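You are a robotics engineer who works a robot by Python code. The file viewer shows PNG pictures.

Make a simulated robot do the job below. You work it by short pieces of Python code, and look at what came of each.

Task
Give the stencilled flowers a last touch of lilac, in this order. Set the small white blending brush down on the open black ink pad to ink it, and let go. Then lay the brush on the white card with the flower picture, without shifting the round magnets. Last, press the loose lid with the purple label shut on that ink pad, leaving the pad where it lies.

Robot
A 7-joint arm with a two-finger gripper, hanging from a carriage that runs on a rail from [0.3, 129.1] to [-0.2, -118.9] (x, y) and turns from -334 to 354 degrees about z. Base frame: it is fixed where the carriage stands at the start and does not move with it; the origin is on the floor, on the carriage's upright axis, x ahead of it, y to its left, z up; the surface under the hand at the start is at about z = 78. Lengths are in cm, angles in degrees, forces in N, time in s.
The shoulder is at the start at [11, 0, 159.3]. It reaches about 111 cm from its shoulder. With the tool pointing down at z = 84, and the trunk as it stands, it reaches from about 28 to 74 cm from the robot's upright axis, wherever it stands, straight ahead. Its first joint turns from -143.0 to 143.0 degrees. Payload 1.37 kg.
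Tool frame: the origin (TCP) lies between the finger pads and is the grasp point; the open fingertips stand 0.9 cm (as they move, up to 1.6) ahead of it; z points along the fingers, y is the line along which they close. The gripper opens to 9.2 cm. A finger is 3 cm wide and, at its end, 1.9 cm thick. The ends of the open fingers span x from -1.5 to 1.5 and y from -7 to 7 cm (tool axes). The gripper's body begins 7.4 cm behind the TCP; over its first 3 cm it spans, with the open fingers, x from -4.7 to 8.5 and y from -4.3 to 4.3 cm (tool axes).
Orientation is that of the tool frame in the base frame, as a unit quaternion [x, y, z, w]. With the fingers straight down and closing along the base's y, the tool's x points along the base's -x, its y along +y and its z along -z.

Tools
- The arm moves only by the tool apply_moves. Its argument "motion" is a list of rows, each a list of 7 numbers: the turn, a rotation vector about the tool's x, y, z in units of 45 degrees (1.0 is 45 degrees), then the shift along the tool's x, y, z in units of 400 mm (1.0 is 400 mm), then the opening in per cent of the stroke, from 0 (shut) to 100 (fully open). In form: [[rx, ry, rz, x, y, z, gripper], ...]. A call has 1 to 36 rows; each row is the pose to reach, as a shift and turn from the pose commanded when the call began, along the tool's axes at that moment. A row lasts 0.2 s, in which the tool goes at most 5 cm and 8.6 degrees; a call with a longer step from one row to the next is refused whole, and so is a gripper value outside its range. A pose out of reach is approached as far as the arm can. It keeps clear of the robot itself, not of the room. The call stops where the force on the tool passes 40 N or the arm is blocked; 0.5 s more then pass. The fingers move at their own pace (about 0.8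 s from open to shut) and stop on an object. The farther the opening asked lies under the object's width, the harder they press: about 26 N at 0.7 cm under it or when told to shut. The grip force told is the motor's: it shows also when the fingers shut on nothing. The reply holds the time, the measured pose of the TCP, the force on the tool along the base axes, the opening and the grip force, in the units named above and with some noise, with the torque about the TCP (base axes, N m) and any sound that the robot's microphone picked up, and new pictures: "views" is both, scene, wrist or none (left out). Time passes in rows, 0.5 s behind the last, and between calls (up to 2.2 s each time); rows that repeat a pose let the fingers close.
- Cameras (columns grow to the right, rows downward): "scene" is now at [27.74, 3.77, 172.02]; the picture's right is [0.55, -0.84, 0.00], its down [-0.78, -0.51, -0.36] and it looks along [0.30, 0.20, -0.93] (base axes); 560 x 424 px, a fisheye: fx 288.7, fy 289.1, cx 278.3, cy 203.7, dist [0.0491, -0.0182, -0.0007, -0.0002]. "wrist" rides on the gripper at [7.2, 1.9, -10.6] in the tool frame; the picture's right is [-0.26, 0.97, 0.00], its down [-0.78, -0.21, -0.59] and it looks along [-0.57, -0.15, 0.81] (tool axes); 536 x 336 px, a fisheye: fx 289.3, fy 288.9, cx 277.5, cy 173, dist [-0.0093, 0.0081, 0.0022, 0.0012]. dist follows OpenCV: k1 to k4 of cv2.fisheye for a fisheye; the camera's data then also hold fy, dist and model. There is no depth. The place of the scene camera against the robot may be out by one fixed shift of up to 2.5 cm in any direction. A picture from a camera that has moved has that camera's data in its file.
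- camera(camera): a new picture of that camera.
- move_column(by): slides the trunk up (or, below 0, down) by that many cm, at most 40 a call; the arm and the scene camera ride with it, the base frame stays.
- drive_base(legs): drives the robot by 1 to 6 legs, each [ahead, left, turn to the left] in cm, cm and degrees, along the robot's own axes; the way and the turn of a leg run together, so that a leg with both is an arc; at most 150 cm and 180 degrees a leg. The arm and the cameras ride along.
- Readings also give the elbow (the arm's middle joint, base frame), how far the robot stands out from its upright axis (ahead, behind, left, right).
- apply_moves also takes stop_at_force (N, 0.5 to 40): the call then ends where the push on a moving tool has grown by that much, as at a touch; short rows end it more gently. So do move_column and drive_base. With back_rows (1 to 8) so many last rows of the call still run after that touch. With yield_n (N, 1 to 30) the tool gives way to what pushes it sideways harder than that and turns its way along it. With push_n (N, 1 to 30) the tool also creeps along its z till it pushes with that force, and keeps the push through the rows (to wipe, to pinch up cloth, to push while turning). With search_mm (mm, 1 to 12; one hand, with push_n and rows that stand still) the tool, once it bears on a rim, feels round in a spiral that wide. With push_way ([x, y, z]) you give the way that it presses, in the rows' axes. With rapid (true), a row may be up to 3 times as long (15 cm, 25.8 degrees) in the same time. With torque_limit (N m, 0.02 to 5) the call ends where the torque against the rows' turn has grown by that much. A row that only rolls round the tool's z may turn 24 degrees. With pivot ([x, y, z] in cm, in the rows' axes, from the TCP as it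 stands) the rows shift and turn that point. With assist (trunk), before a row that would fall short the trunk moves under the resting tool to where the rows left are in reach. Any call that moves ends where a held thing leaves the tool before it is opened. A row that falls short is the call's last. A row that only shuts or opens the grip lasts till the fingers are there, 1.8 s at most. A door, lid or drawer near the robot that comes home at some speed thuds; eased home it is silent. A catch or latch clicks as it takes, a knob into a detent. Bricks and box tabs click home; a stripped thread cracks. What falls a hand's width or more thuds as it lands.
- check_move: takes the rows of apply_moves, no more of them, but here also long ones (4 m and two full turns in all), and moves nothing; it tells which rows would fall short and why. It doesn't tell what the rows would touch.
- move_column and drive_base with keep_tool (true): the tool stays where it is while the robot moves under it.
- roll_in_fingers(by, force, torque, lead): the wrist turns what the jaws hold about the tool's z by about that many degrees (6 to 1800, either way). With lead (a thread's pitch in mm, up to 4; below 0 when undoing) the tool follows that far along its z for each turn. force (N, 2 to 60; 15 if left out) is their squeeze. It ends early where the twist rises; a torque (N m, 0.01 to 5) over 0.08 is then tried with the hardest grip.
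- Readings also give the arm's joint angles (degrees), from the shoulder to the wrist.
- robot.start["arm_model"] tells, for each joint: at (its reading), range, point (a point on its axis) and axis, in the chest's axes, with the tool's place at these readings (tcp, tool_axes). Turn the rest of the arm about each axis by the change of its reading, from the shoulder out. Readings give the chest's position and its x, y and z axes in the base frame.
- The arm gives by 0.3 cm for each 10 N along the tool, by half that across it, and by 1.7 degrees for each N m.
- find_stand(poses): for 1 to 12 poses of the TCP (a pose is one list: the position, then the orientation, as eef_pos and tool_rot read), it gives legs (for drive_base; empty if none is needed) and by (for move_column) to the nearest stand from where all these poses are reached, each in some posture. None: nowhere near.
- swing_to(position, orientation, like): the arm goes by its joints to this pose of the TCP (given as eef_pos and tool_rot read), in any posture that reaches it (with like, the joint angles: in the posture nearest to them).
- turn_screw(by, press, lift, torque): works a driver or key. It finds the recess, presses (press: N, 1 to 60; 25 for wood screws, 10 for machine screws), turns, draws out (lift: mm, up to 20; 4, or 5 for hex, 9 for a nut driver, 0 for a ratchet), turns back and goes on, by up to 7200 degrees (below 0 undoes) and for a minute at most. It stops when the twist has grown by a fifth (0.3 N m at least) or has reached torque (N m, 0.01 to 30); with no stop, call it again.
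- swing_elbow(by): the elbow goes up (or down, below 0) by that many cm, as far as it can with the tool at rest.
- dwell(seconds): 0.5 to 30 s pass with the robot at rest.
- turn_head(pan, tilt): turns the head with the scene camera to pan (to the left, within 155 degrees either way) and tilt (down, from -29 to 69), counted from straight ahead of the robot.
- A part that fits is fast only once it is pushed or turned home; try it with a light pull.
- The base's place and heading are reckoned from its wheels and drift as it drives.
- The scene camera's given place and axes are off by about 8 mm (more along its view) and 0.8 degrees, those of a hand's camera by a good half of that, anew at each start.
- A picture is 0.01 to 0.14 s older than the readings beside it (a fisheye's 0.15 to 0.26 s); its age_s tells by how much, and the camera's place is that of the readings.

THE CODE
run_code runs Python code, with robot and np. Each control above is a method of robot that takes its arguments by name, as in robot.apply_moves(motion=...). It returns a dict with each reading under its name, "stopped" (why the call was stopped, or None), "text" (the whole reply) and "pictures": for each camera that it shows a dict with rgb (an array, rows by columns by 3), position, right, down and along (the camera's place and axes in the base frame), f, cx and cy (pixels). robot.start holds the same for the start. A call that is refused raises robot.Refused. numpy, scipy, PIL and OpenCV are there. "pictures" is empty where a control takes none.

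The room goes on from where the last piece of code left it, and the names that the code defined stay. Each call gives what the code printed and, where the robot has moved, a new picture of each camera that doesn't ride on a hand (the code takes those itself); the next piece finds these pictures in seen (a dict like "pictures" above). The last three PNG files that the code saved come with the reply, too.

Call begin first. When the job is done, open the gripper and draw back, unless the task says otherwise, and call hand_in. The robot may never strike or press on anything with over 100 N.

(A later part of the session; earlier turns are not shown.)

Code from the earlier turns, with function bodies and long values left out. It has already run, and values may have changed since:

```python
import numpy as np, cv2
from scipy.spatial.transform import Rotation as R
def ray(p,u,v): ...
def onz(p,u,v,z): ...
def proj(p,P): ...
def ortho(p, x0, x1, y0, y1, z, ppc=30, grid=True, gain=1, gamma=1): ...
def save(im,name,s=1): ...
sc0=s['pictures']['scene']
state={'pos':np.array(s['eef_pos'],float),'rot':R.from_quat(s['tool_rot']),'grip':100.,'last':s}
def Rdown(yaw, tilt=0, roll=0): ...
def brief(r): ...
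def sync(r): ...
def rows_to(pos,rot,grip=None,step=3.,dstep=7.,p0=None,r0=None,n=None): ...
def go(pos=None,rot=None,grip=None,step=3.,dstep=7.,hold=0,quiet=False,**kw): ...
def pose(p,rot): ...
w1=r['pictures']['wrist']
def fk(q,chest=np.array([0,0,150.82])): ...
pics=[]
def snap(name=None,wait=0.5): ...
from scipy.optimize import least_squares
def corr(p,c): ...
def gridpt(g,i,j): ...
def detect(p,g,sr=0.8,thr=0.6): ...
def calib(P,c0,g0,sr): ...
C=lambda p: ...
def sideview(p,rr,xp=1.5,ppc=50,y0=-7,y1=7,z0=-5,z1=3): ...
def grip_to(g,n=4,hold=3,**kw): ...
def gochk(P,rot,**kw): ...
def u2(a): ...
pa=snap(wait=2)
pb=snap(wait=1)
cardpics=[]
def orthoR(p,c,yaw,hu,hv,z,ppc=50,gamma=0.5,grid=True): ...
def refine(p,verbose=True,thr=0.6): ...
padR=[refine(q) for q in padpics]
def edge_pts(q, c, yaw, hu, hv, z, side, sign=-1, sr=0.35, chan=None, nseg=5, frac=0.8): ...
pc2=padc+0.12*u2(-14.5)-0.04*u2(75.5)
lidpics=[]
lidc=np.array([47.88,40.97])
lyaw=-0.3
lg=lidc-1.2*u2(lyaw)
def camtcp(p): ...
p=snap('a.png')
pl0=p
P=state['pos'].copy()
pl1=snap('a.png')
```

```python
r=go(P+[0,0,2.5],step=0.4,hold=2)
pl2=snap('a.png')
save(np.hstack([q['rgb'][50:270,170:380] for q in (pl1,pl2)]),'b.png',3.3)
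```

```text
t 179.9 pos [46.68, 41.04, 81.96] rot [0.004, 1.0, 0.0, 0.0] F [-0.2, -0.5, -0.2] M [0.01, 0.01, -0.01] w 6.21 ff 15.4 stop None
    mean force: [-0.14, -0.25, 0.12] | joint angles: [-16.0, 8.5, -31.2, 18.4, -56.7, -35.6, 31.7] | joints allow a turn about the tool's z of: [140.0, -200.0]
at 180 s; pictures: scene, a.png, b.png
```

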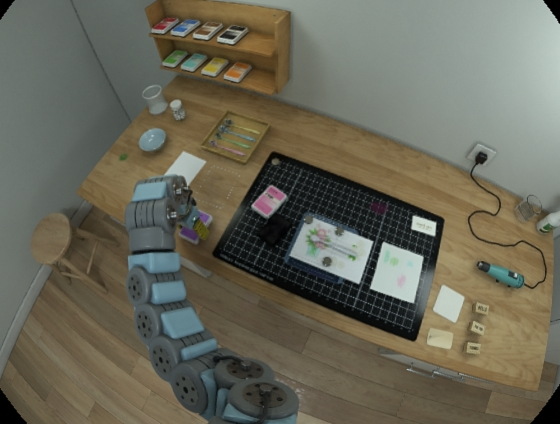

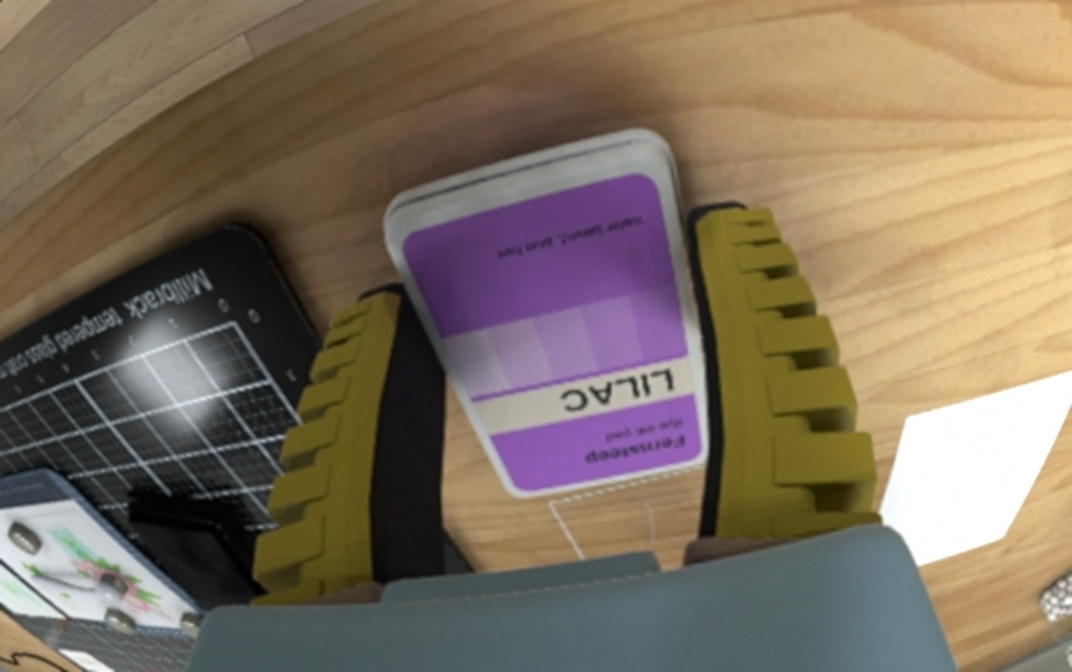

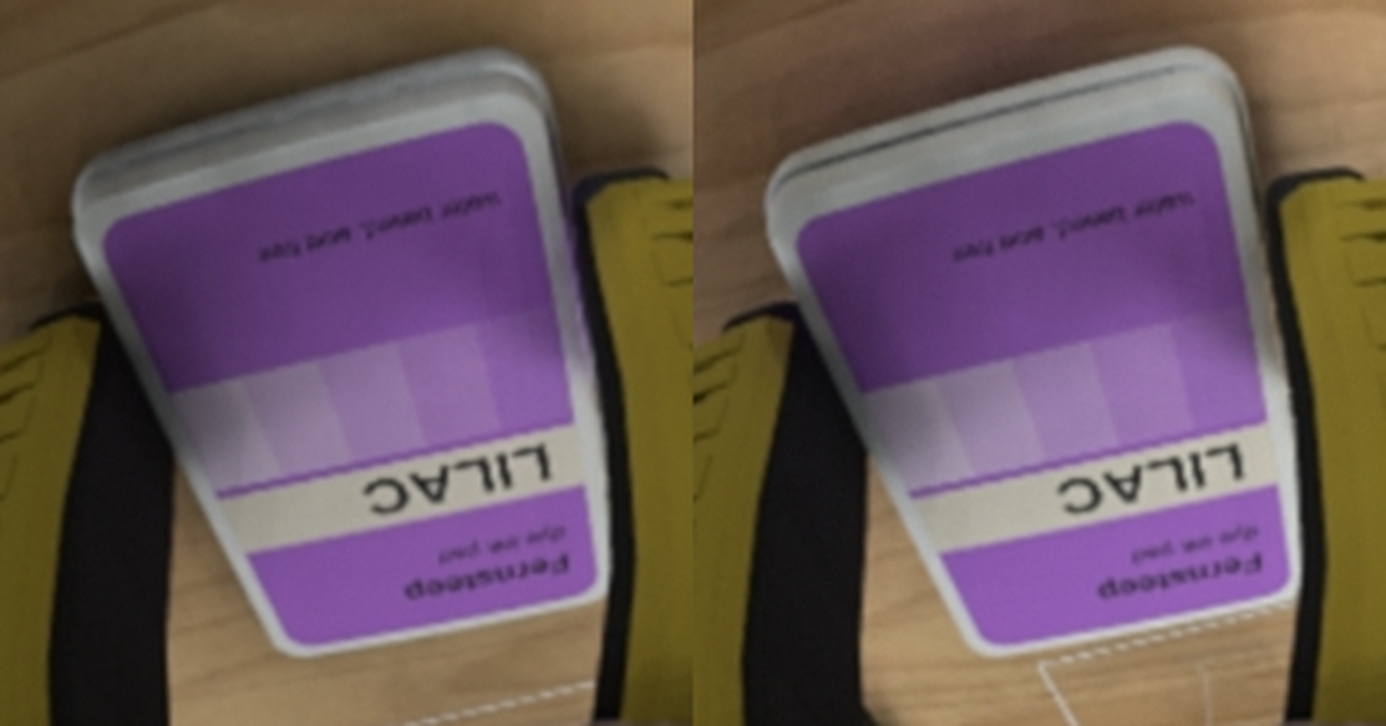

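```python
sat=lambda im: (im[...,0]+im[...,2])/2-im[...,1]
grn=lambda im: -im[...,1]
def label_edges(q,c,yaw,hu,hv,z,sr=0.22,ming=0.8):
    out=[]
    for side in ((0,1),(0,-1),(1,1),(1,-1)):
        e=edge_pts(q,c,yaw,hu,hv,z,side,sign=-1,sr=sr,chan=grn,nseg=8 if side[0] else 5,frac=0.8)
        for a,s_,g,u,v in e:
            if side[0]==1 and -2.0<a<2.2: continue
            if g>ming and abs(s_)<sr-0.02: out.append((side[0],side[1],u,v))
    return np.array(out)
def lab_res(q,E,c,yaw,hu,hv,z):
    P=np.array([onz(q,u,v,z)[:2] for _,_,u,v in E])-c
    U=P@u2(yaw); V=P@u2(yaw+90)
    return np.where(E[:,0]==0,U*E[:,1]-hu,V*E[:,1]-hv)
def fit_label(Q,x0,poseerr=0.0):
    x=np.array(x0,float)
    for it in range(2):
        Es=[label_edges(q,x[:2],x[2],x[3],x[4],x[5],sr=0.3 if it==0 else 0.22) for q in Q]
        idx=[k for k in range(len(Q)) if len(Es[k])>3]
        def res(y):
            o=[]
            for n,k in enumerate(idx):
                q=dict(Q[k]); e=y[6+3*n:9+3*n]; q['position']=q['position']+e
                o.append(lab_res(q,Es[k],y[:2],*y[2:6])/0.015); o.append(e/max(poseerr,0.01)*np.array([1,1,1.5]))
            return np.concatenate(o)
        sol=least_squares(res,np.r_[x,np.zeros(3*len(idx))],loss='soft_l1'); x=sol.x[:6]
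    print([len(e) for e in Es],x.round(3),'sd',np.sqrt(np.diag(np.linalg.inv(sol.jac.T@sol.jac)))[:6].round(3),'med',np.median(np.abs(sol.fun)).round(2))
    return x
hov=[q for q in pics if abs(q['eef'][1]-41)<0.3 and abs(q['eef'][2]-81.77)<0.1][0]
LB=fit_label([C(q) for q in lidpics+[hov,pl0]],[47.88,41.0,-0.3,4.4,2.82,79.1],0.1)
cand=[refine(q,False) for q in (pa,pb,pics[7],w1)]+padR+[refine(q,False) for q in pics if abs(q['eef'][0]-62)<0.2 or abs(q['eef'][1]-12.9)<0.2]
save(np.hstack([orthoR(q,[65.6,24.9],-14,6,4,80,22,gamma=1) for q in cand[:8]]),'a.png')
PK=fit_label(cand,[65.6,24.9,-14,4.4,2.82,80.1],0.02)
```

```text
[18, 18, 18, 18, 18] [47.944 40.972 -0.087  4.427  2.834 79.096] sd [0.064 0.051 0.048 0.033 0.021 0.128] med 0.29
[15, 13, 13, 18, 14, 18, 13, 7, 5, 18, 18] [ 65.102  24.664 -13.946   4.427   2.84   80.301] sd [0.011 0.009 0.041 0.004 0.004 0.017] med 0.33
at 180 s; pictures: a.png
```

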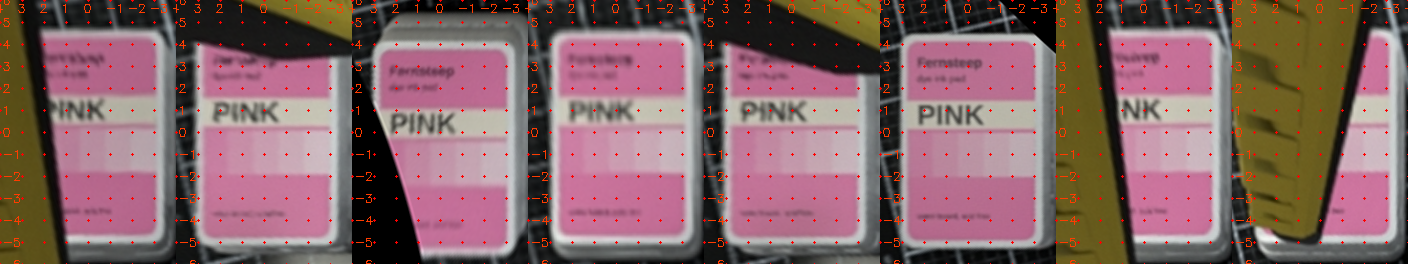

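```python
padc=pc2.copy(); pady=-14.85
def camB(q): return np.stack([q['right'],q['down'],q['along']],1)
def lid_in_cam(p,T0):
    # T0=(t,R) lid top frame in camera frame; refit from the label edges
    t,Rl=T0
    for it in range(3):
        q=dict(p); q['position']=-Rl.T@t; B=Rl.T; q['right'],q['down'],q['along']=B[:,0],B[:,1],B[:,2]
        E=label_edges(q,[0,0],0,4.427,2.837,0,sr=0.3 if it==0 else 0.2,ming=0.5)
        def mk(e):
            R2=Rl@R.from_rotvec(np.radians(e[3:])).as_matrix(); t2=t+Rl@e[:3]; return t2,R2
        def res(e):
            t2,R2=mk(e); q2=dict(p); q2['position']=-R2.T@t2; B=R2.T; q2['right'],q2['down'],q2['along']=B[:,0],B[:,1],B[:,2]
            return np.r_[lab_res(q2,E,np.zeros(2),0,4.427,2.837,0)/0.01, e/np.array([.5,.5,.5,3,3,3])]
        sol=least_squares(res,np.zeros(6),loss='soft_l1'); t,Rl=mk(sol.x)
    return (t,Rl),len(E),np.median(np.abs(sol.fun[:-6]))
def lid_world(q,T):
    B=camB(q); return q['position']+B@T[0], B@T[1]
q=C(pl1); B=camB(q)
T0=(B.T@(np.array([LB[0],LB[1],LB[5]])-q['position']), B.T@R.from_euler('z',LB[2],degrees=True).as_matrix())
for pp in (pl0,pl1,pl2):
    T,n,m=lid_in_cam(pp,T0); c,Rw=lid_world(C(pp),T); print(n,round(m,2),c.round(2),R.from_matrix(Rw).as_euler('xyz',degrees=True).round(2),(c-pp['eef']).round(2))
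TL=T
def lid_report(p):
    global TL
    TL,n,m=lid_in_cam(p,TL); q=refine(p); c,Rw=lid_world(q,TL)
    e=R.from_matrix(R.from_euler('z',-pady,degrees=True).as_matrix()@Rw).as_euler('xyz',degrees=True)
    d=c[:2]-padc
    print('lid n',n,'res',round(m,2),'du %.2f dv %.2f ztop %.2f'%(d@u2(pady),d@u2(pady+90),c[2]),'roll,pitch,yaw',e.round(2),'incam',TL[0].round(2))
    return c,Rw,q
r=go(P+[0,0,5.5],step=1)
tl=padc-1.2*u2(pady)
r=gochk([tl[0],tl[1],85],Rdown(pady),step=2,dstep=4)
r=gochk([tl[0],tl[1],83],Rdown(pady),step=0.7,hold=1)
p=snap('a.png'); c,Rw,q=lid_report(p)
```

```text
18 0.09 [47.97 40.96 79.15] [-0.12  0.06 -0.12] [ 1.35  0.02 -0.39]
18 0.0 [48.02 41.14 79.12] [-0.01  0.06 -0.26] [ 1.28  0.11 -0.64]
18 0.03 [48.06 41.13 81.35] [-0.21  0.09 -0.28] [ 1.38  0.09 -0.6 ]
t 181.4 pos [46.57, 41.0, 85.1] rot [0.002, 1.0, 0.002, 0.002] F [-0.4, -0.2, -0.1] M [-0.01, -0.02, -0.04] w 6.21 ff 15.2 stop None
    joint angles: [-18.2, 9.0, -31.9, 19.6, -59.1, -37.1, 29.8] | joints allow a turn about the tool's z of: [140.0, -200.0]
t 184.2 pos [56.61, 19.69, 85.12] rot [0.128, 0.992, 0.001, 0.001] F [0.3, -0.4, -1.0] M [-0.04, -0.04, 0.0] w 6.21 ff 15.8 stop None
    joint angles: [-4.2, 7.3, -29.6, 24.9, -62.9, -38.8, 9.8] | joints allow a turn about the tool's z of: [160.0, -180.0]
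t 185.4 pos [56.49, 19.64, 82.92] rot [0.128, 0.992, 0.001, 0.001] F [0.3, -0.6, -0.3] M [0.01, 0.01, 0.0] w 6.21 ff 15.4 stop None
    joint angles: [-2.6, 6.7, -29.4, 24.2, -61.1, -37.8, 10.9] | joints allow a turn about the tool's z of: [160.0, -180.0]
n 34 dpos [ 0.14 -0.12  0.01] drot [-0.02  0.08  0.07] med px 0.05
lid n 18 res 0.05 du 0.17 dv 0.16 ztop 82.37 roll,pitch,yaw [ 0.01 -0.17  0.18] incam [ 0.41  0.43 14.22]
at 186 s; pictures: scene, a.png
```

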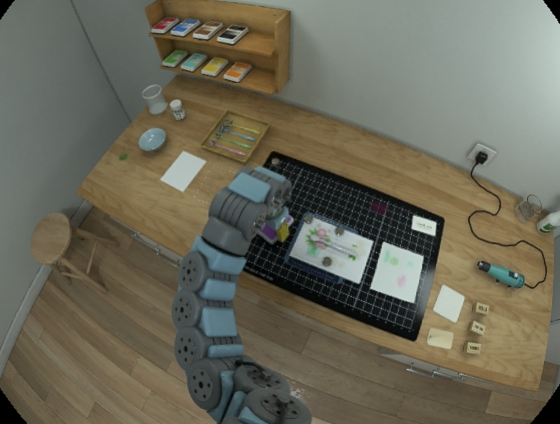

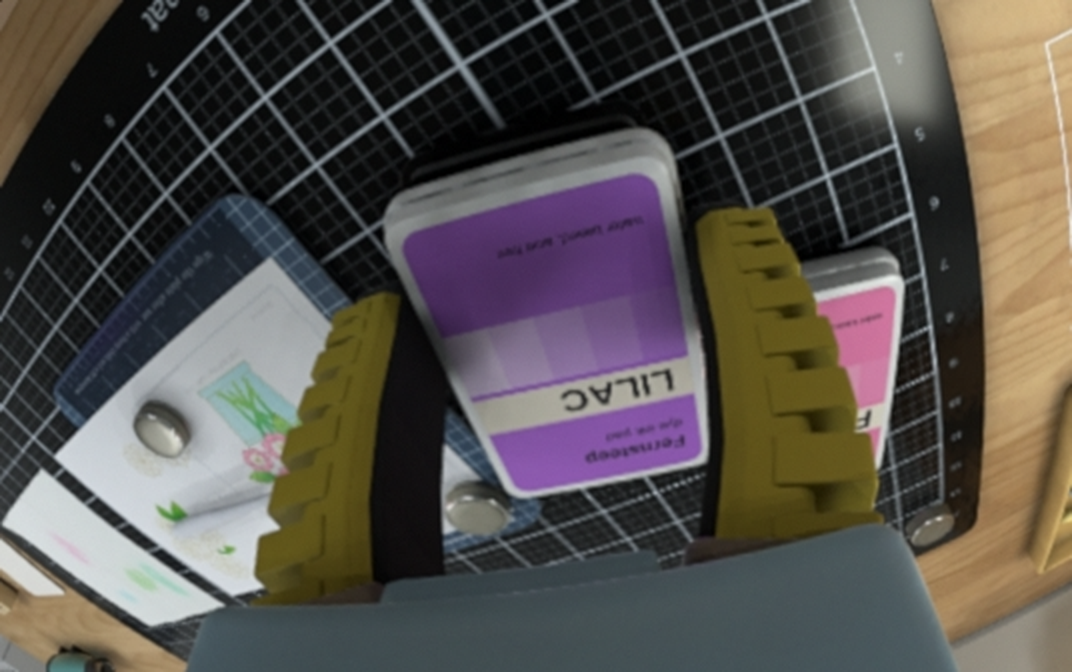

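```python
def correct(c,Rw,ztop,gain=1.0,rot=False,**kw):
    d=np.r_[(padc-c[:2])*gain,ztop-c[2]]
    Rt=state['rot']
    if rot:
        dR=R.from_euler('z',pady,degrees=True)*R.from_matrix(Rw).inv(); Rt=dR*Rt
    return go(state['pos']+d,Rt,**kw)
r=correct(c,Rw,81.7,step=0.25,hold=2)
p=snap(); c,Rw,q=lid_report(p)
r=correct(c,Rw,81.35,step=0.15,hold=2)
p=snap('a.png'); c,Rw,q=lid_report(p)
```

```text
t 186.9 pos [56.15, 19.5, 82.24] rot [0.128, 0.992, 0.001, 0.001] F [-0.2, 0.3, 0.1] M [-0.01, 0.0, 0.01] w 6.21 ff 15.0 stop None
    mean force: [0.5, 0.26, -0.05] | joint angles: [-2.4, 6.4, -29.3, 24.2, -60.8, -37.5, 11.0] | joints allow a turn about the tool's z of: [160.0, -180.0]
n 29 dpos [-0.09 -0.03 -0.07] drot [ 0.02 -0.03 -0.02] med px 0.06
lid n 18 res 0.0 du -0.02 dv 0.02 ztop 81.68 roll,pitch,yaw [-0.03 -0.19  0.19] incam [ 0.41  0.43 14.22]
t 188.5 pos [56.26, 19.44, 82.07] rot [0.128, 0.992, 0.001, 0.001] F [0.4, -0.3, -0.5] M [-0.02, -0.01, -0.02] w 6.21 ff 14.7 stop None
    mean force: [0.26, 0.18, -0.07] | joint angles: [-2.1, 6.4, -29.3, 24.1, -60.5, -37.3, 11.1] | joints allow a turn about the tool's z of: [160.0, -180.0]
n 30 dpos [ 0.01  0.05 -0.07] drot [ 0.02 -0.03  0.02] med px 0.05
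lid n 18 res 0.0 du 0.04 dv -0.03 ztop 81.40 roll,pitch,yaw [-0.07 -0.2   0.19] incam [ 0.41  0.43 14.22]
at 189 s; pictures: scene, a.png
```

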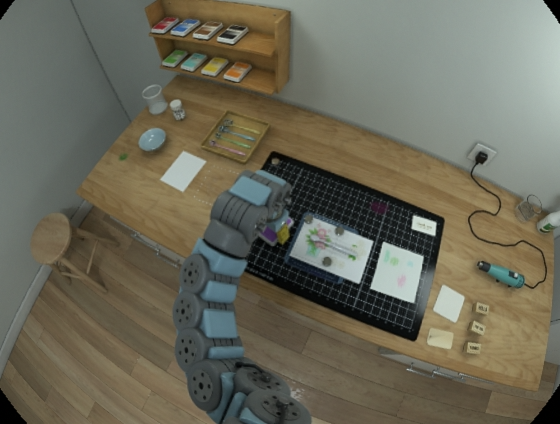

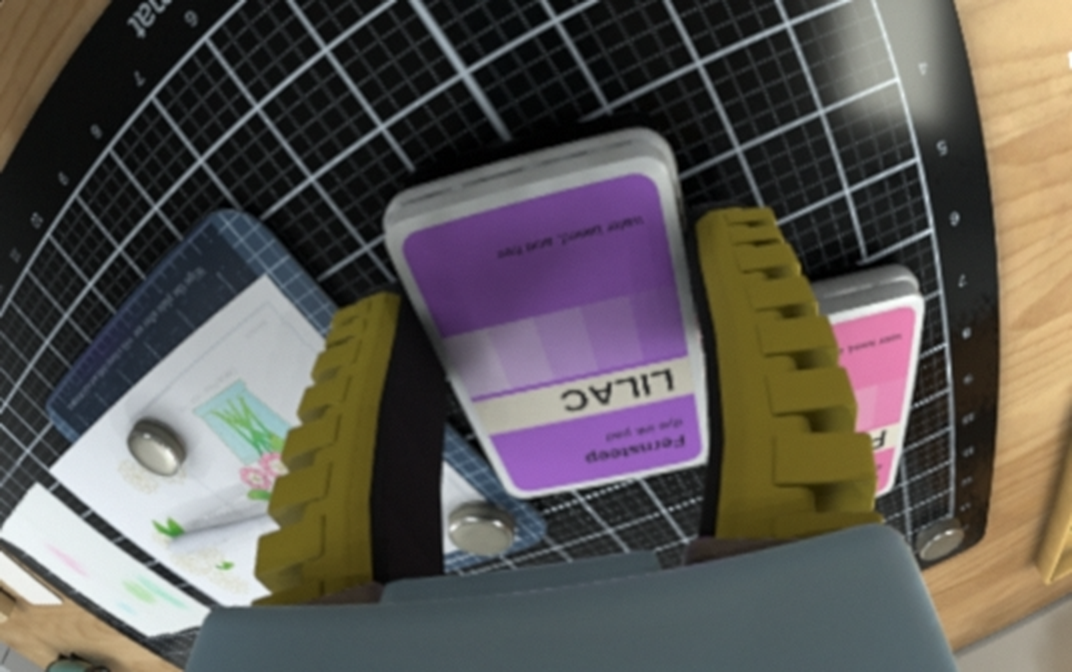

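```python
r=correct(c,Rw,80.9,gain=0.5,step=0.08,stop_at_force=3)
p=snap(); c,Rw,q=lid_report(p)
if not r['stopped']:
    r=correct(c,Rw,80.25,gain=0.5,step=0.06,stop_at_force=3)
    p=snap(); c,Rw,q=lid_report(p)
rr=robot.dwell(seconds=0.5); brief(rr)
save((255*(p['rgb']/255.)**0.7).astype(np.uint8),'a.png',2)
```

```text
t 190.7 pos [56.25, 19.54, 81.5] rot [0.128, 0.992, 0.001, 0.001] F [0.6, 0.0, 0.8] M [0.01, -0.01, -0.02] w 6.21 ff 15.5 stop None
    joint angles: [-1.6, 6.2, -29.2, 23.8, -60.0, -37.0, 11.4] | joints allow a turn about the tool's z of: [160.0, -180.0]
n 30 dpos [-0.01 -0.07 -0.  ] drot [-0.03 -0.05  0.01] med px 0.05
lid n 18 res 0.05 du 0.00 dv -0.04 ztop 80.80 roll,pitch,yaw [-0.07 -0.2   0.2 ] incam [ 0.41  0.43 14.22]
t 193.4 pos [56.33, 19.77, 80.92] rot [0.128, 0.992, 0.002, 0.001] F [0.3, -0.5, 0.2] M [0.04, 0.02, -0.01] w 6.25 ff 15.5 stop None
    joint angles: [-1.1, 6.1, -29.1, 23.6, -59.5, -36.8, 11.8] | joints allow a turn about the tool's z of: [160.0, -180.0]
n 29 dpos [-0.08 -0.07 -0.14] drot [ 0.06  0.05 -0.04] med px 0.06
lid n 18 res 0.06 du 0.02 dv 0.02 ztop 80.33 roll,pitch,yaw [-0.09 -0.18  0.18] incam [ 0.41  0.43 14.22]
t 194.4 pos [56.33, 19.78, 80.92] rot [0.128, 0.992, 0.002, 0.001] F [1.2, -0.6, 0.7] M [0.02, -0.01, -0.02] w 6.25 ff 15.4 stop None
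    mean force: [0.32, -0.28, 0.64] | joint angles: [-1.1, 6.1, -29.1, 23.6, -59.5, -36.8, 11.8]
at 194 s; pictures: scene, a.png
```

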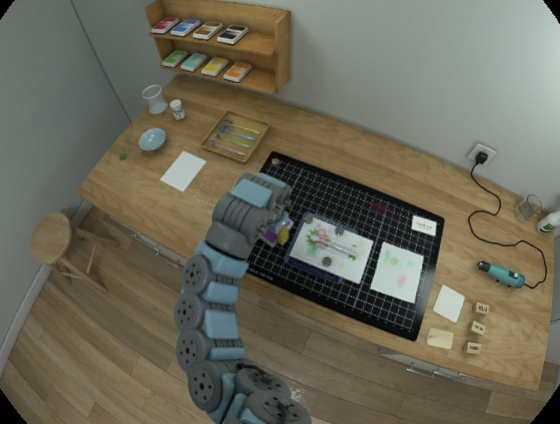

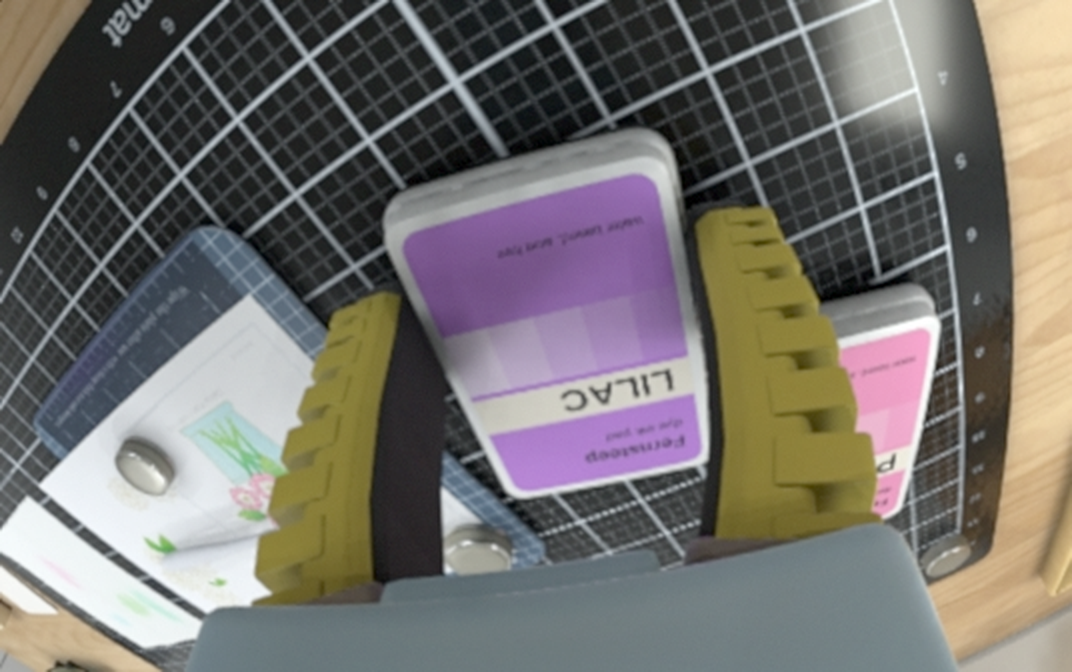

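```python
r=go(state['pos']+[0,0,-0.5],step=0.05,stop_at_force=7)
print(r['text'])
p=snap(); c,Rw,q=lid_report(p)
rr=robot.dwell(seconds=0.5); brief(rr)
save((255*(p['rgb']/255.)**0.7).astype(np.uint8),'a.png',2)
```

```text
t 196.3 pos [56.28, 19.75, 80.92] rot [0.128, 0.992, 0.002, 0.001] F [1.0, 1.3, 1.7] M [0.02, -0.01, 0.01] w 6.25 ff 15.7 stop stopped in row 7: the force on the tool changed by as much as was asked; the commanded pose now lies on the row's line, as far along as the tool got
    joint angles: [-1.3, 6.1, -29.1, 23.7, -59.5, -36.8, 11.7] | joints allow a turn about the tool's z of: [160.0, -180.0] | heard: snap | stopped in row 7: the force on the tool changed by as much as was asked; the commanded pose now lies on the row's line, as far along as the tool got
clock: 196.3
eef_pos: [56.28, 19.75, 80.92]
tool_rot: [0.128, 0.992, 0.002, 0.001]
contact_force: [1.0, 1.3, 1.7]
moment: [0.02, -0.01, 0.01]
width: 6.25
finger_force: 15.7
joint angles: [-1.3, 6.1, -29.1, 23.7, -59.5, -36.8, 11.7]
elbow: [33.5, 20.97, 105.2]
joints allow a turn about the tool's z of: [160.0, -180.0]
trunk travel left (down, up): [-27.9, 30.2]
robot x, y, heading: [-0.13, 0.16, -0.1]
stands out: [61.7, 14.0, 28.3, 10.0]
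chest position: [-0.02, 0.06, 136.19]
chest axes: [[1.0, 0.0, 0.0001], [0.0, 1.0, 0.0001], [-0.0001, -0.0001, 1.0]]
head pan, tilt: [25.1, 62.0]
heard: snap
stopped in row 7: the force on the tool changed by as much as was asked; the commanded pose now lies on the row's line, as far along as the tool got
n 28 dpos [-0.07 -0.03 -0.05] drot [ 0.    0.06 -0.01] med px 0.06
lid n 18 res 0.06 du -0.02 dv -0.02 ztop 80.35 roll,pitch,yaw [0.09 0.01 0.19] incam [ 0.41  0.43 14.21]
t 197.3 pos [56.28, 19.75, 80.93] rot [0.128, 0.992, 0.002, 0.001] F [-0.2, 0.2, 1.4] M [-0.01, 0.02, 0.01] w 6.25 ff 16.4 stop None
    mean force: [0.56, -0.05, 2.12] | joint angles: [-1.3, 6.1, -29.1, 23.7, -59.5, -36.8, 11.7]
at 197 s; pictures: scene, a.png
```

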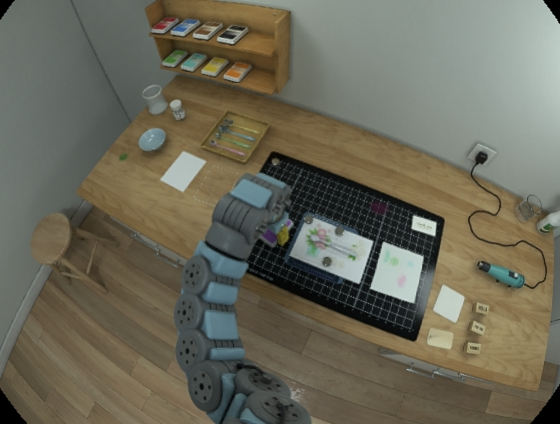

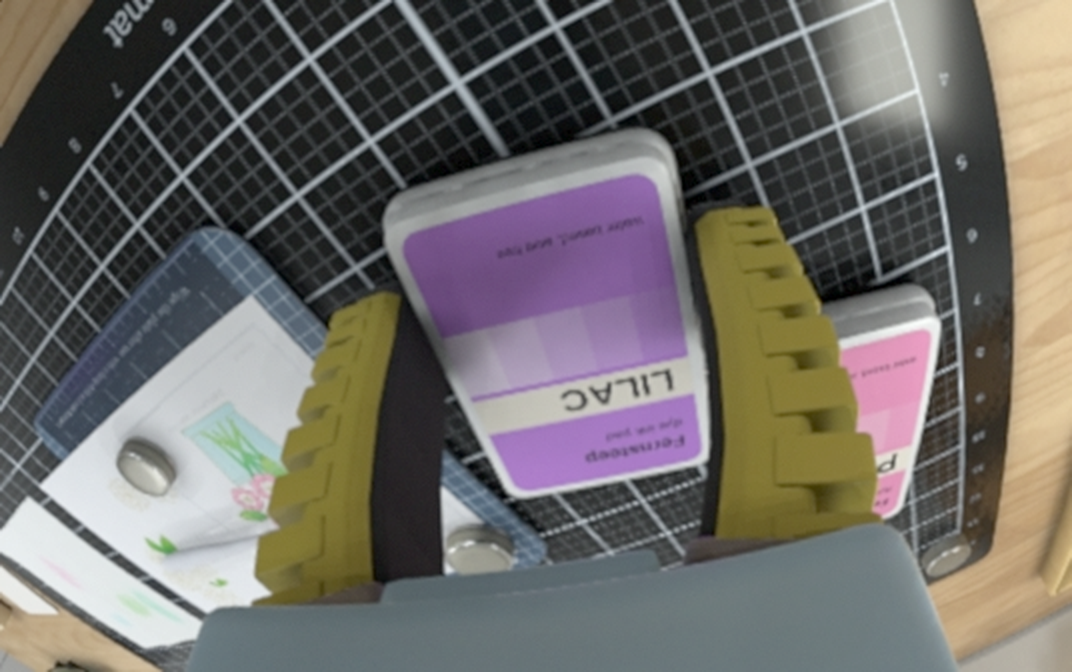

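```python
r=grip_to(76,n=3,hold=2)
P=state['pos'].copy()
r=go(P+[0,0,4],step=0.7)
p=snap('a.png'); q=refine(p); x=fit_label([q],[padc[0],padc[1],pady,4.427,2.837,80.3])
r=go([padc[0],padc[1],84.5],Rdown(pady),grip=25,step=1,hold=4)
r=go([padc[0],padc[1],82.6],Rdown(pady),step=0.6)
r=go([padc[0],padc[1],81.0],Rdown(pady),step=0.08,stop_at_force=13)
rr=robot.dwell(seconds=0.5); brief(rr)
r=go([padc[0],padc[1],85],Rdown(pady),step=0.7)
```

```text
t 199.0 pos [56.21, 19.53, 80.89] rot [0.128, 0.992, 0.002, 0.001] F [0.7, -0.6, 0.5] M [0.02, 0.01, 0.02] w 7.03 ff 1.1 stop None
    mean force: [-0.01, 0.03, 0.27] | joint angles: [-1.3, 6.1, -29.1, 23.7, -59.4, -36.8, 11.7] | joints allow a turn about the tool's z of: [160.0, -180.0]
t 200.7 pos [56.26, 19.77, 84.92] rot [0.128, 0.992, 0.002, 0.002] F [1.5, 0.9, 0.5] M [-0.02, 0.04, 0.0] w 7.03 ff 1.3 stop None
    joint angles: [-5.4, 7.2, -29.0, 25.3, -62.2, -39.0, 9.6] | joints allow a turn about the tool's z of: [160.0, -180.0]
n 44 dpos [-0.01 -0.1  -0.03] drot [0.01 0.03 0.01] med px 0.06
Traceback (most recent call last):
  File "code48", line 5, in <module>
    p=snap('a.png'); q=refine(p); x=fit_label([q],[padc[0],padc[1],pady,4.427,2.837,80.3])
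                                    ~~~~~~~~~^^^^^^^^^^^^^^^^^^^^^^^^^^^^^^^^^^^^^^^^^^^^^
  File "code43", line 27, in fit_label
    sol=least_squares(res,np.r_[x,np.zeros(3*len(idx))],loss='soft_l1'); x=sol.x[:6]
  File "code43", line 26, in res
    return np.concatenate(o)
           ~~~~~~~~~~~~~~^^^
ValueError: need at least one array to concatenate
at 201 s; pictures: scene, a.png
```

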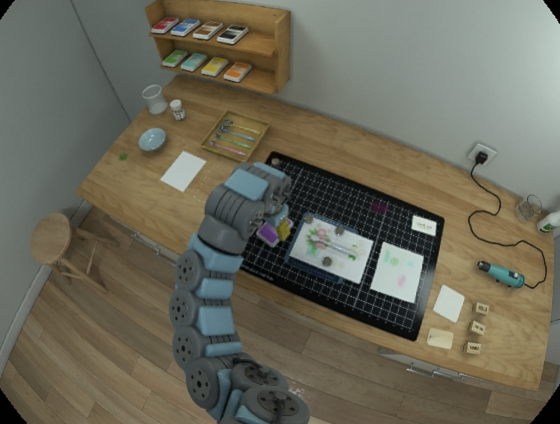

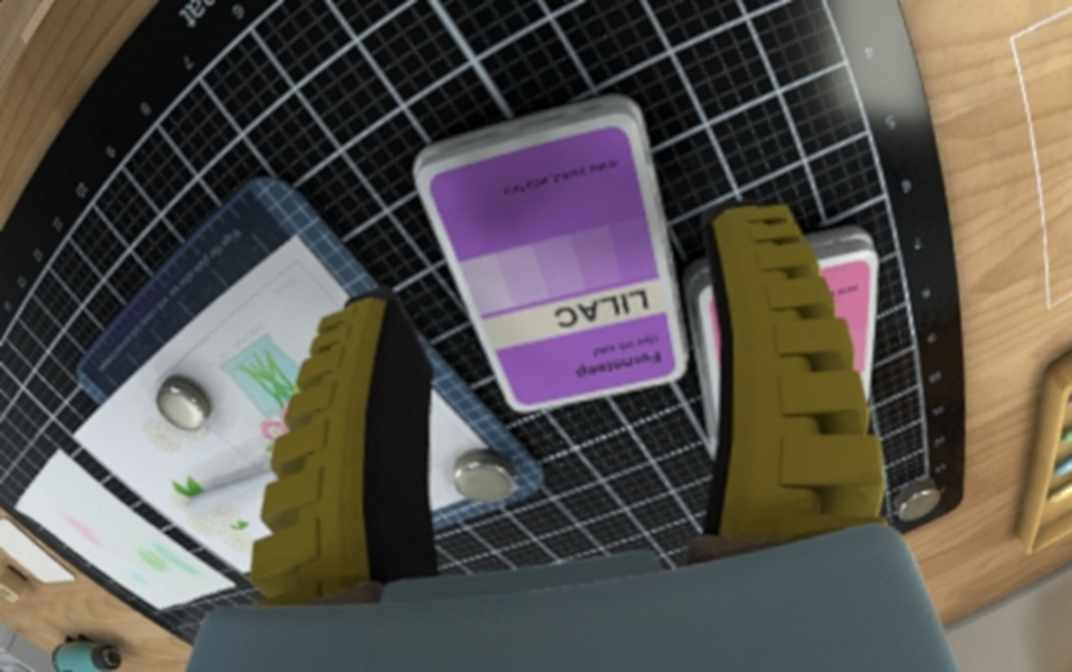

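```python
r=go([padc[0],padc[1],84.5],Rdown(pady),grip=25,step=1,hold=4)
r=go([padc[0],padc[1],82.6],Rdown(pady),step=0.6)
r=go([padc[0],padc[1],81.0],Rdown(pady),step=0.08,stop_at_force=13)
rr=robot.dwell(seconds=0.5); brief(rr)
r=go([padc[0],padc[1],85],Rdown(pady),step=0.7)
fin=[]
for P,yaw in [([58.5,19.5,87.5],-14),([58,19.3,87.5],76),([60,8,91],60)]:
    if gochk(P,Rdown(yaw),grip=100,step=2,dstep=7): fin.append(snap())
finR=[refine(q) for q in fin]
x=fit_label(finR,[padc[0],padc[1],pady,4.427,2.837,80.3],0.02); print('target',padc,pady)
x=fit_label(finR,PK,0.02); print('pink before',PK)
save((255*(np.vstack([q['rgb'] for q in fin])/255.)**0.8).astype(np.uint8),'a.png',1.6)
```

```text
t 202.4 pos [57.69, 19.2, 84.33] rot [0.128, 0.992, -0.001, -0.001] F [-0.7, 0.5, 0.5] M [-0.06, -0.03, -0.01] w 2.45 ff 3.0 stop None
    mean force: [-0.16, 0.04, -0.1] | joint angles: [-1.0, 7.5, -29.6, 23.8, -61.4, -38.4, 10.6] | joints allow a turn about the tool's z of: [160.0, -180.0]
t 203.7 pos [57.58, 18.88, 82.49] rot [0.128, 0.992, -0.001, 0.0] F [-0.7, 0.2, 1.1] M [0.02, 0.0, 0.01] w 2.45 ff 3.0 stop None
    joint angles: [0.5, 7.0, -29.4, 23.2, -59.7, -37.4, 11.6] | joints allow a turn about the tool's z of: [160.0, -180.0]
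t 207.1 pos [57.67, 19.0, 82.13] rot [0.128, 0.992, -0.001, 0.001] F [0.8, 0.8, 2.6] M [-0.01, 0.0, 0.02] w 2.31 ff 3.3 stop stopped in row 14: the force on the tool changed by as much as was asked; the commanded pose now lies on the row's line, as far along as the tool got
    joint angles: [0.6, 6.8, -29.2, 23.1, -59.3, -37.2, 11.8] | joints allow a turn about the tool's z of: [160.0, -180.0] | stopped in row 14: the force on the tool changed by as much as was asked; the commanded pose now lies on the row's line, as far along as the tool got
t 207.6 pos [57.67, 19.0, 82.14] rot [0.128, 0.992, -0.001, 0.001] F [0.3, 0.1, 2.0] M [0.0, 0.02, 0.01] w 2.31 ff 3.2 stop None
    mean force: [0.0, 0.13, 2.69] | joint angles: [0.6, 6.8, -29.2, 23.1, -59.3, -37.2, 11.8]
t 208.4 pos [57.56, 19.29, 82.65] rot [0.128, 0.992, -0.001, 0.001] F [0.6, 0.2, 0.6] M [0.0, 0.02, -0.02] w 2.38 ff 3.0 stop stopped in row 3: the held thing left the tool; the commanded pose is now the measured one
    joint angles: [0.0, 6.9, -29.2, 23.4, -59.6, -37.4, 11.6] | joints allow a turn about the tool's z of: [160.0, -180.0] | stopped in row 3: the held thing left the tool; the commanded pose is now the measured one
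t 209.5 pos [58.44, 19.35, 87.48] rot [0.123, 0.992, 0.002, 0.002] F [-0.6, 0.0, -0.9] M [0.0, 0.03, 0.0] w 9.2 ff 0.0 stop None
    joint angles: [-2.3, 8.6, -29.5, 24.3, -62.2, -39.7, 9.4] | joints allow a turn about the tool's z of: [160.0, -180.0]
t 213.0 pos [57.93, 19.25, 87.34] rot [-0.615, 0.788, 0.002, 0.001] F [0.5, -0.6, 0.7] M [0.0, -0.03, 0.01] w 9.2 ff 0.1 stop None
    joint angles: [-2.7, 8.4, -29.9, 24.6, -63.3, -39.7, -81.4] | joints allow a turn about the tool's z of: [250.0, -90.0]
t 215.1 pos [59.98, 8.17, 90.84] rot [-0.502, 0.865, 0.001, 0.002] F [-0.3, 0.9, -0.1] M [-0.03, -0.03, 0.0] w 9.2 ff 0.0 stop None
    joint angles: [10.9, 8.6, -34.7, 25.3, -74.7, -39.7, -82.9] | joints allow a turn about the tool's z of: [250.0, -90.0]
n 44 dpos [0.04 0.03 0.02] drot [ 0.11 -0.02 -0.02] med px 0.06
n 53 dpos [-0.07  0.04  0.02] drot [ 0.   -0.02  0.04] med px 0.06
n 70 dpos [-0.04  0.14 -0.09] drot [-0.07 -0.09 -0.06] med px 0.08
[18, 18, 9] [ 57.518  19.16  -14.8     4.445   2.839  80.31 ] sd [0.014 0.015 0.073 0.009 0.006 0.032] med 0.27
target [57.55616252 19.26122849] -14.85
[11, 13, 11] [ 65.105  24.65  -14.081   4.433   2.822  80.306] sd [0.023 0.024 0.083 0.01  0.008 0.033] med 0.37
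pink before [ 65.10199636  24.66402882 -13.94558448   4.4266811    2.83984451
  80.301108  ]
at 216 s; pictures: scene, a.png
```

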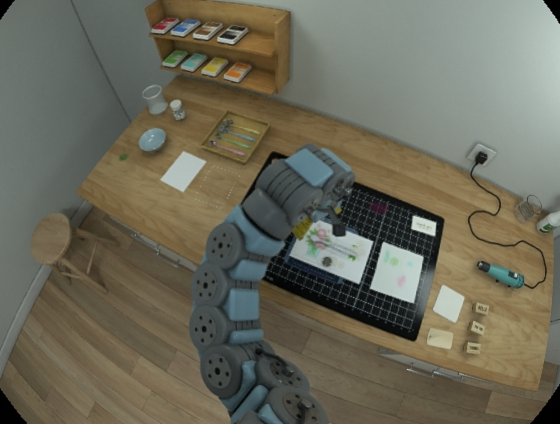

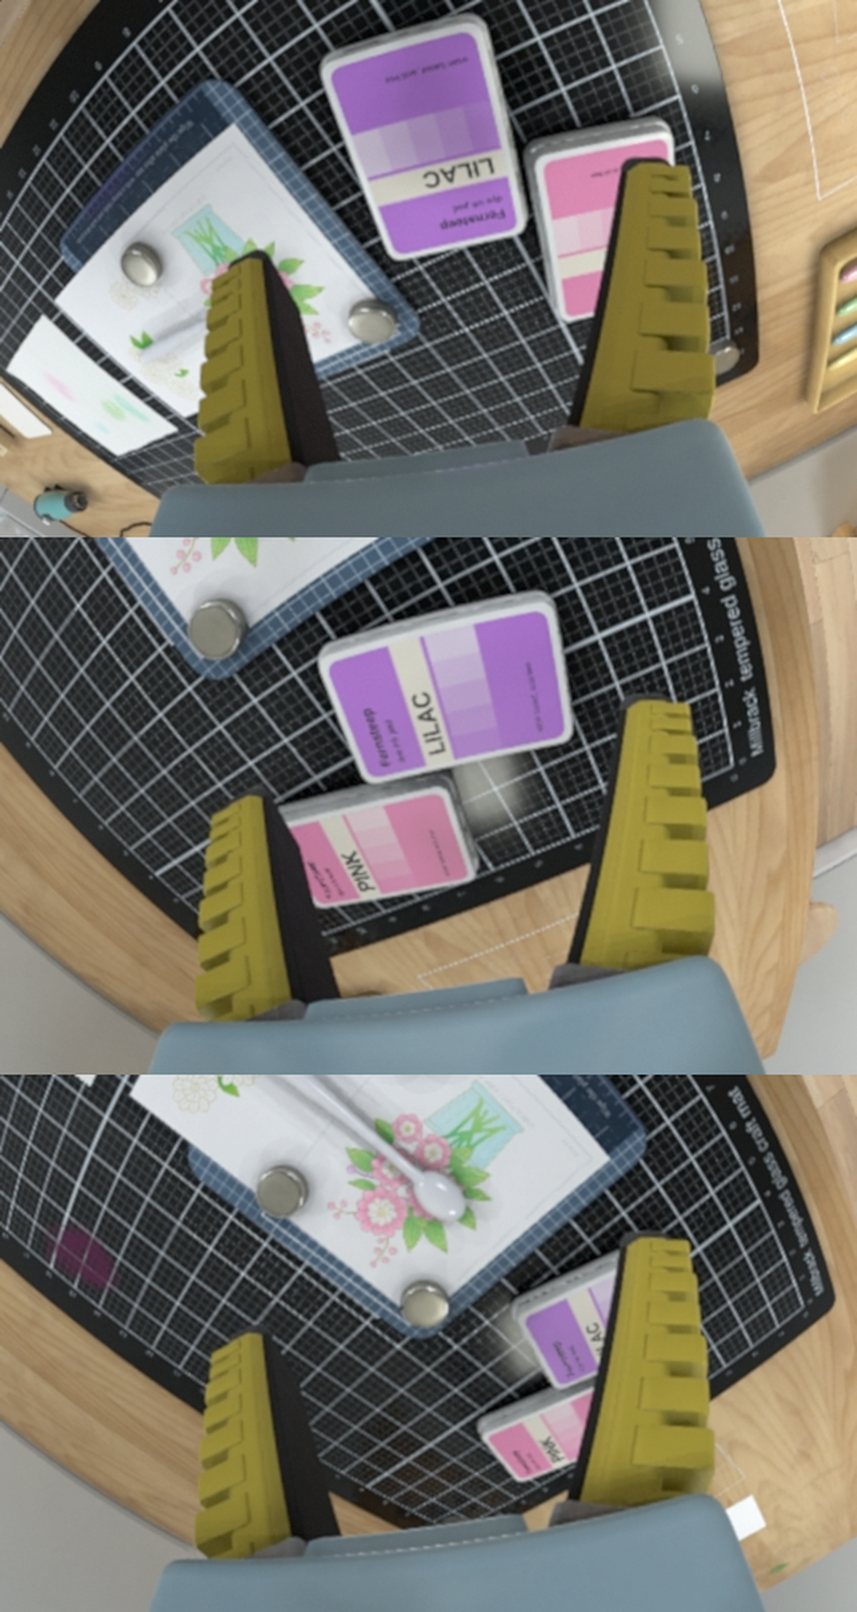

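```python
r=robot.move_column(by=float(150.8-state['last']['chest position'][2])); brief(r); sync(r)
r=gochk([45.4,48.5,99],Rdown(0),step=3)
r=robot.turn_head(pan=33.3,tilt=68.8); sc1=r['pictures']['scene']; print(r['eef_pos'],r['width'],r['chest position'])
save(np.vstack([ortho(q,40,100,-55,70,78.5,11,grid=False) for q in (sc0,sc1)]),'a.png')
qa=refine(cardpics[0]); qb=finR[2]
save(np.hstack([ortho(q,50,69,-3,15,79.2,36) for q in (qa,qb)]),'b.png')
```

```text
t 217.8 pos [59.95, 7.89, 105.3] rot [-0.502, 0.865, 0.001, 0.002] F [0.3, 1.5, -0.3] M [-0.03, -0.03, 0.03] w 9.2 ff 0.0 stop None
    joint angles: [13.0, 8.4, -36.7, 24.8, -77.5, -39.1, -82.8]
t 221.8 pos [45.63, 48.61, 99.21] rot [0.003, 1.0, -0.001, 0.001] F [0.3, 0.3, 0.6] M [0.01, 0.04, -0.02] w 9.2 ff 0.1 stop None
    joint angles: [-13.7, 13.3, -31.9, 13.0, -46.2, -35.8, 49.3] | joints allow a turn about the tool's z of: [120.0, -230.0]
[45.63, 48.61, 99.2] 9.2 [0.09, 0.06, 149.5]
n 60 dpos [-0.18  0.05  0.03] drot [-0.04  0.01  0.08] med px 0.08
at 223 s; pictures: scene, a.png, b.png
```

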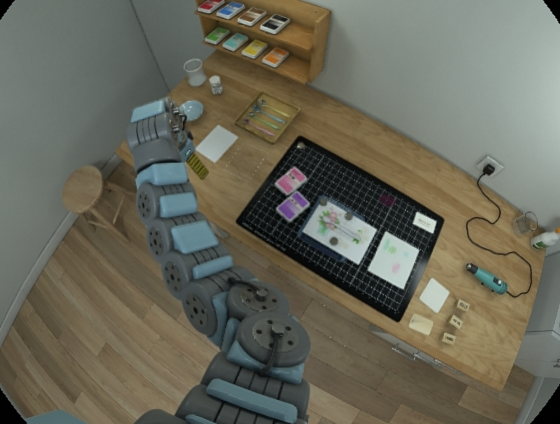

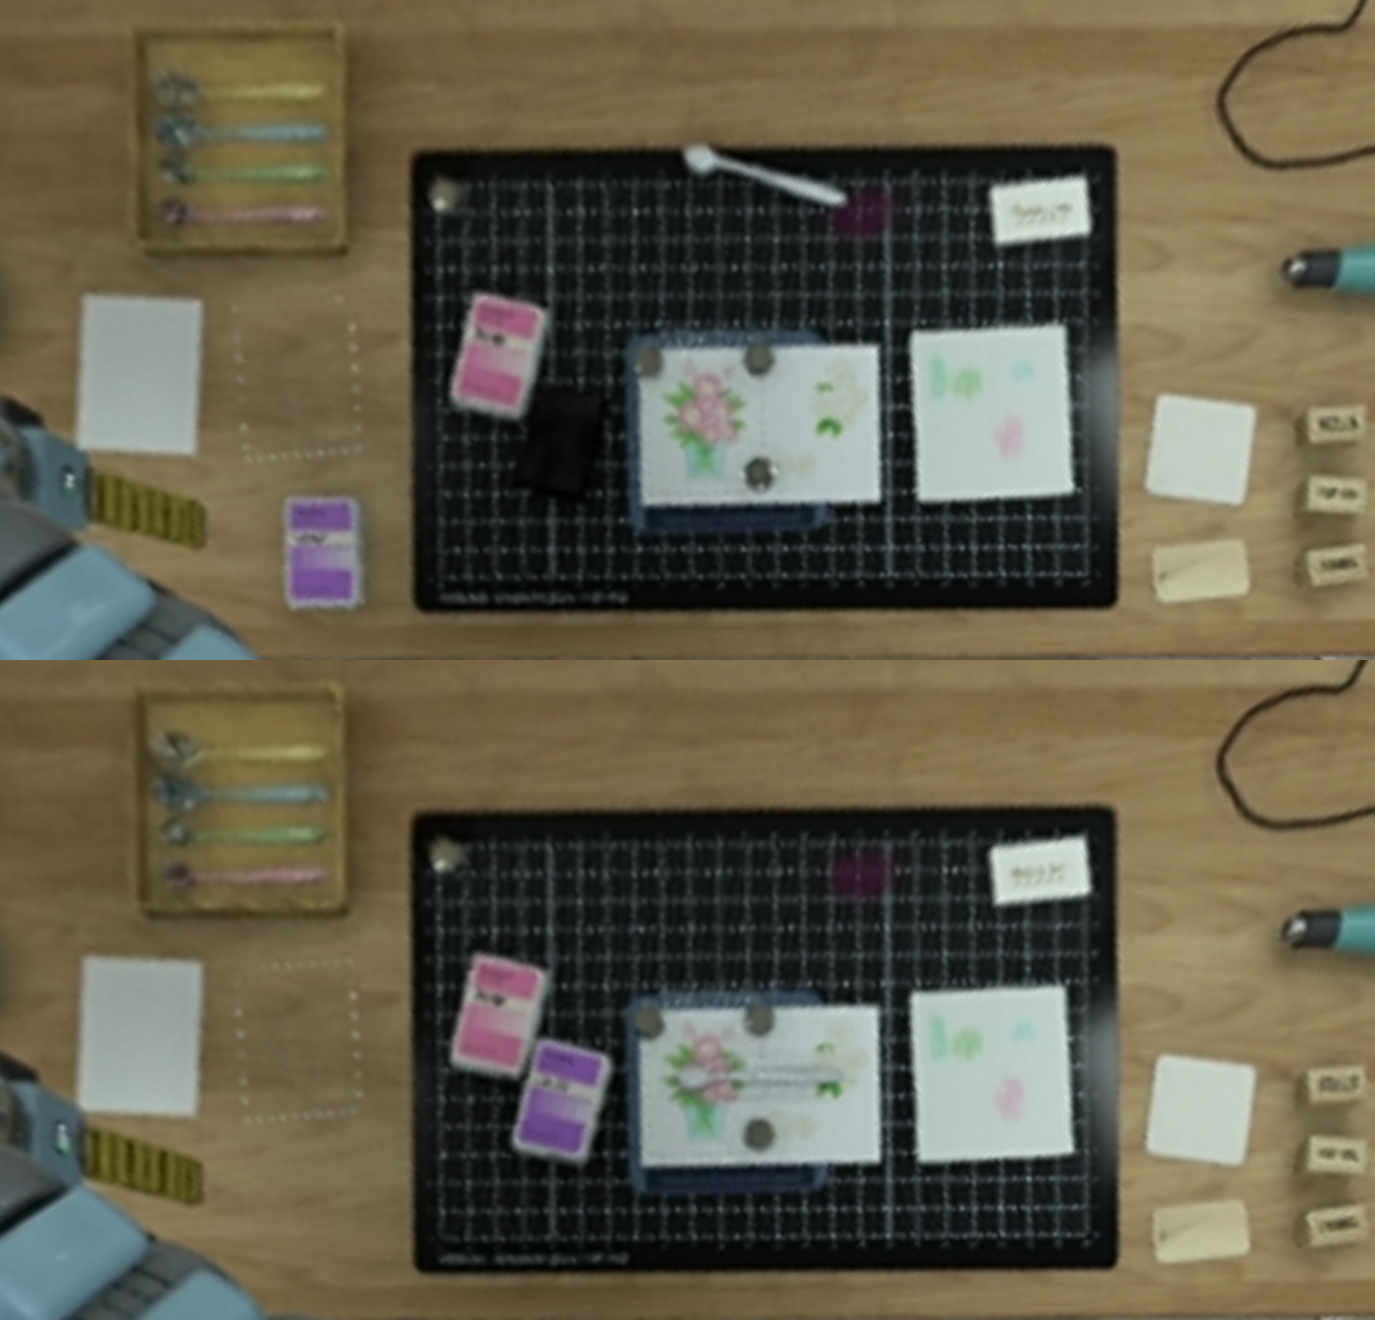

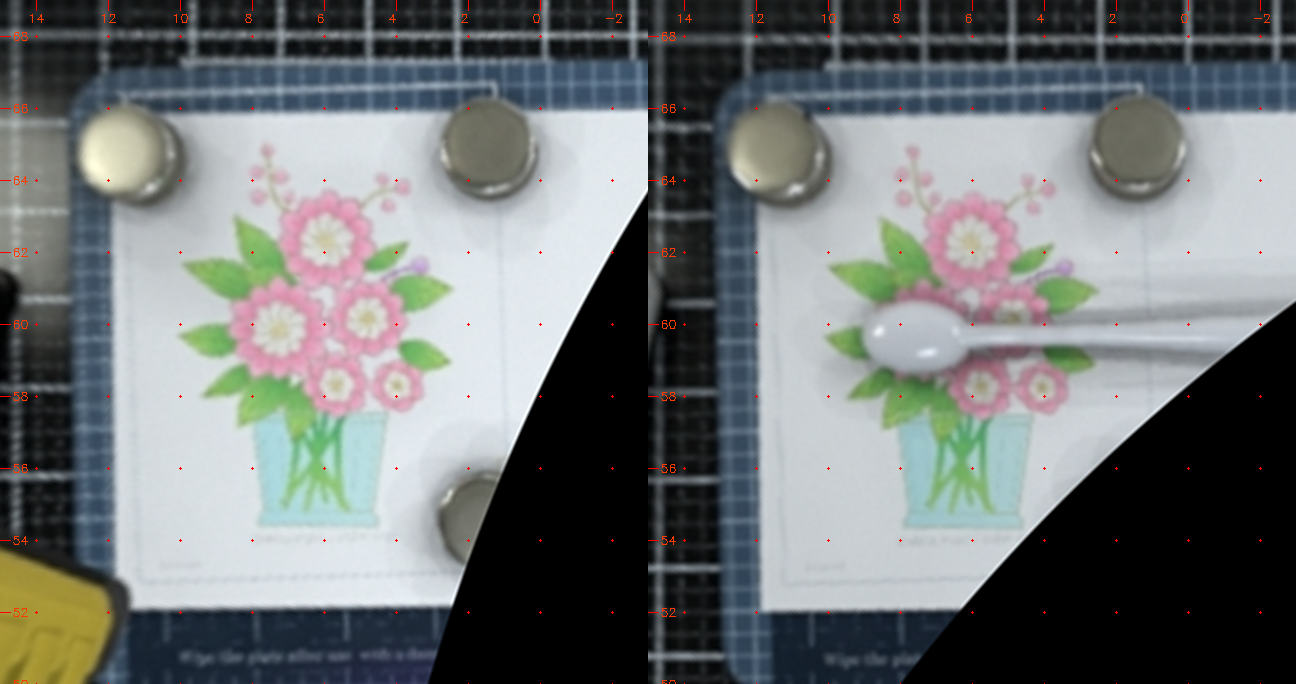

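Request:
hand_in()

```text
Handed in.
```

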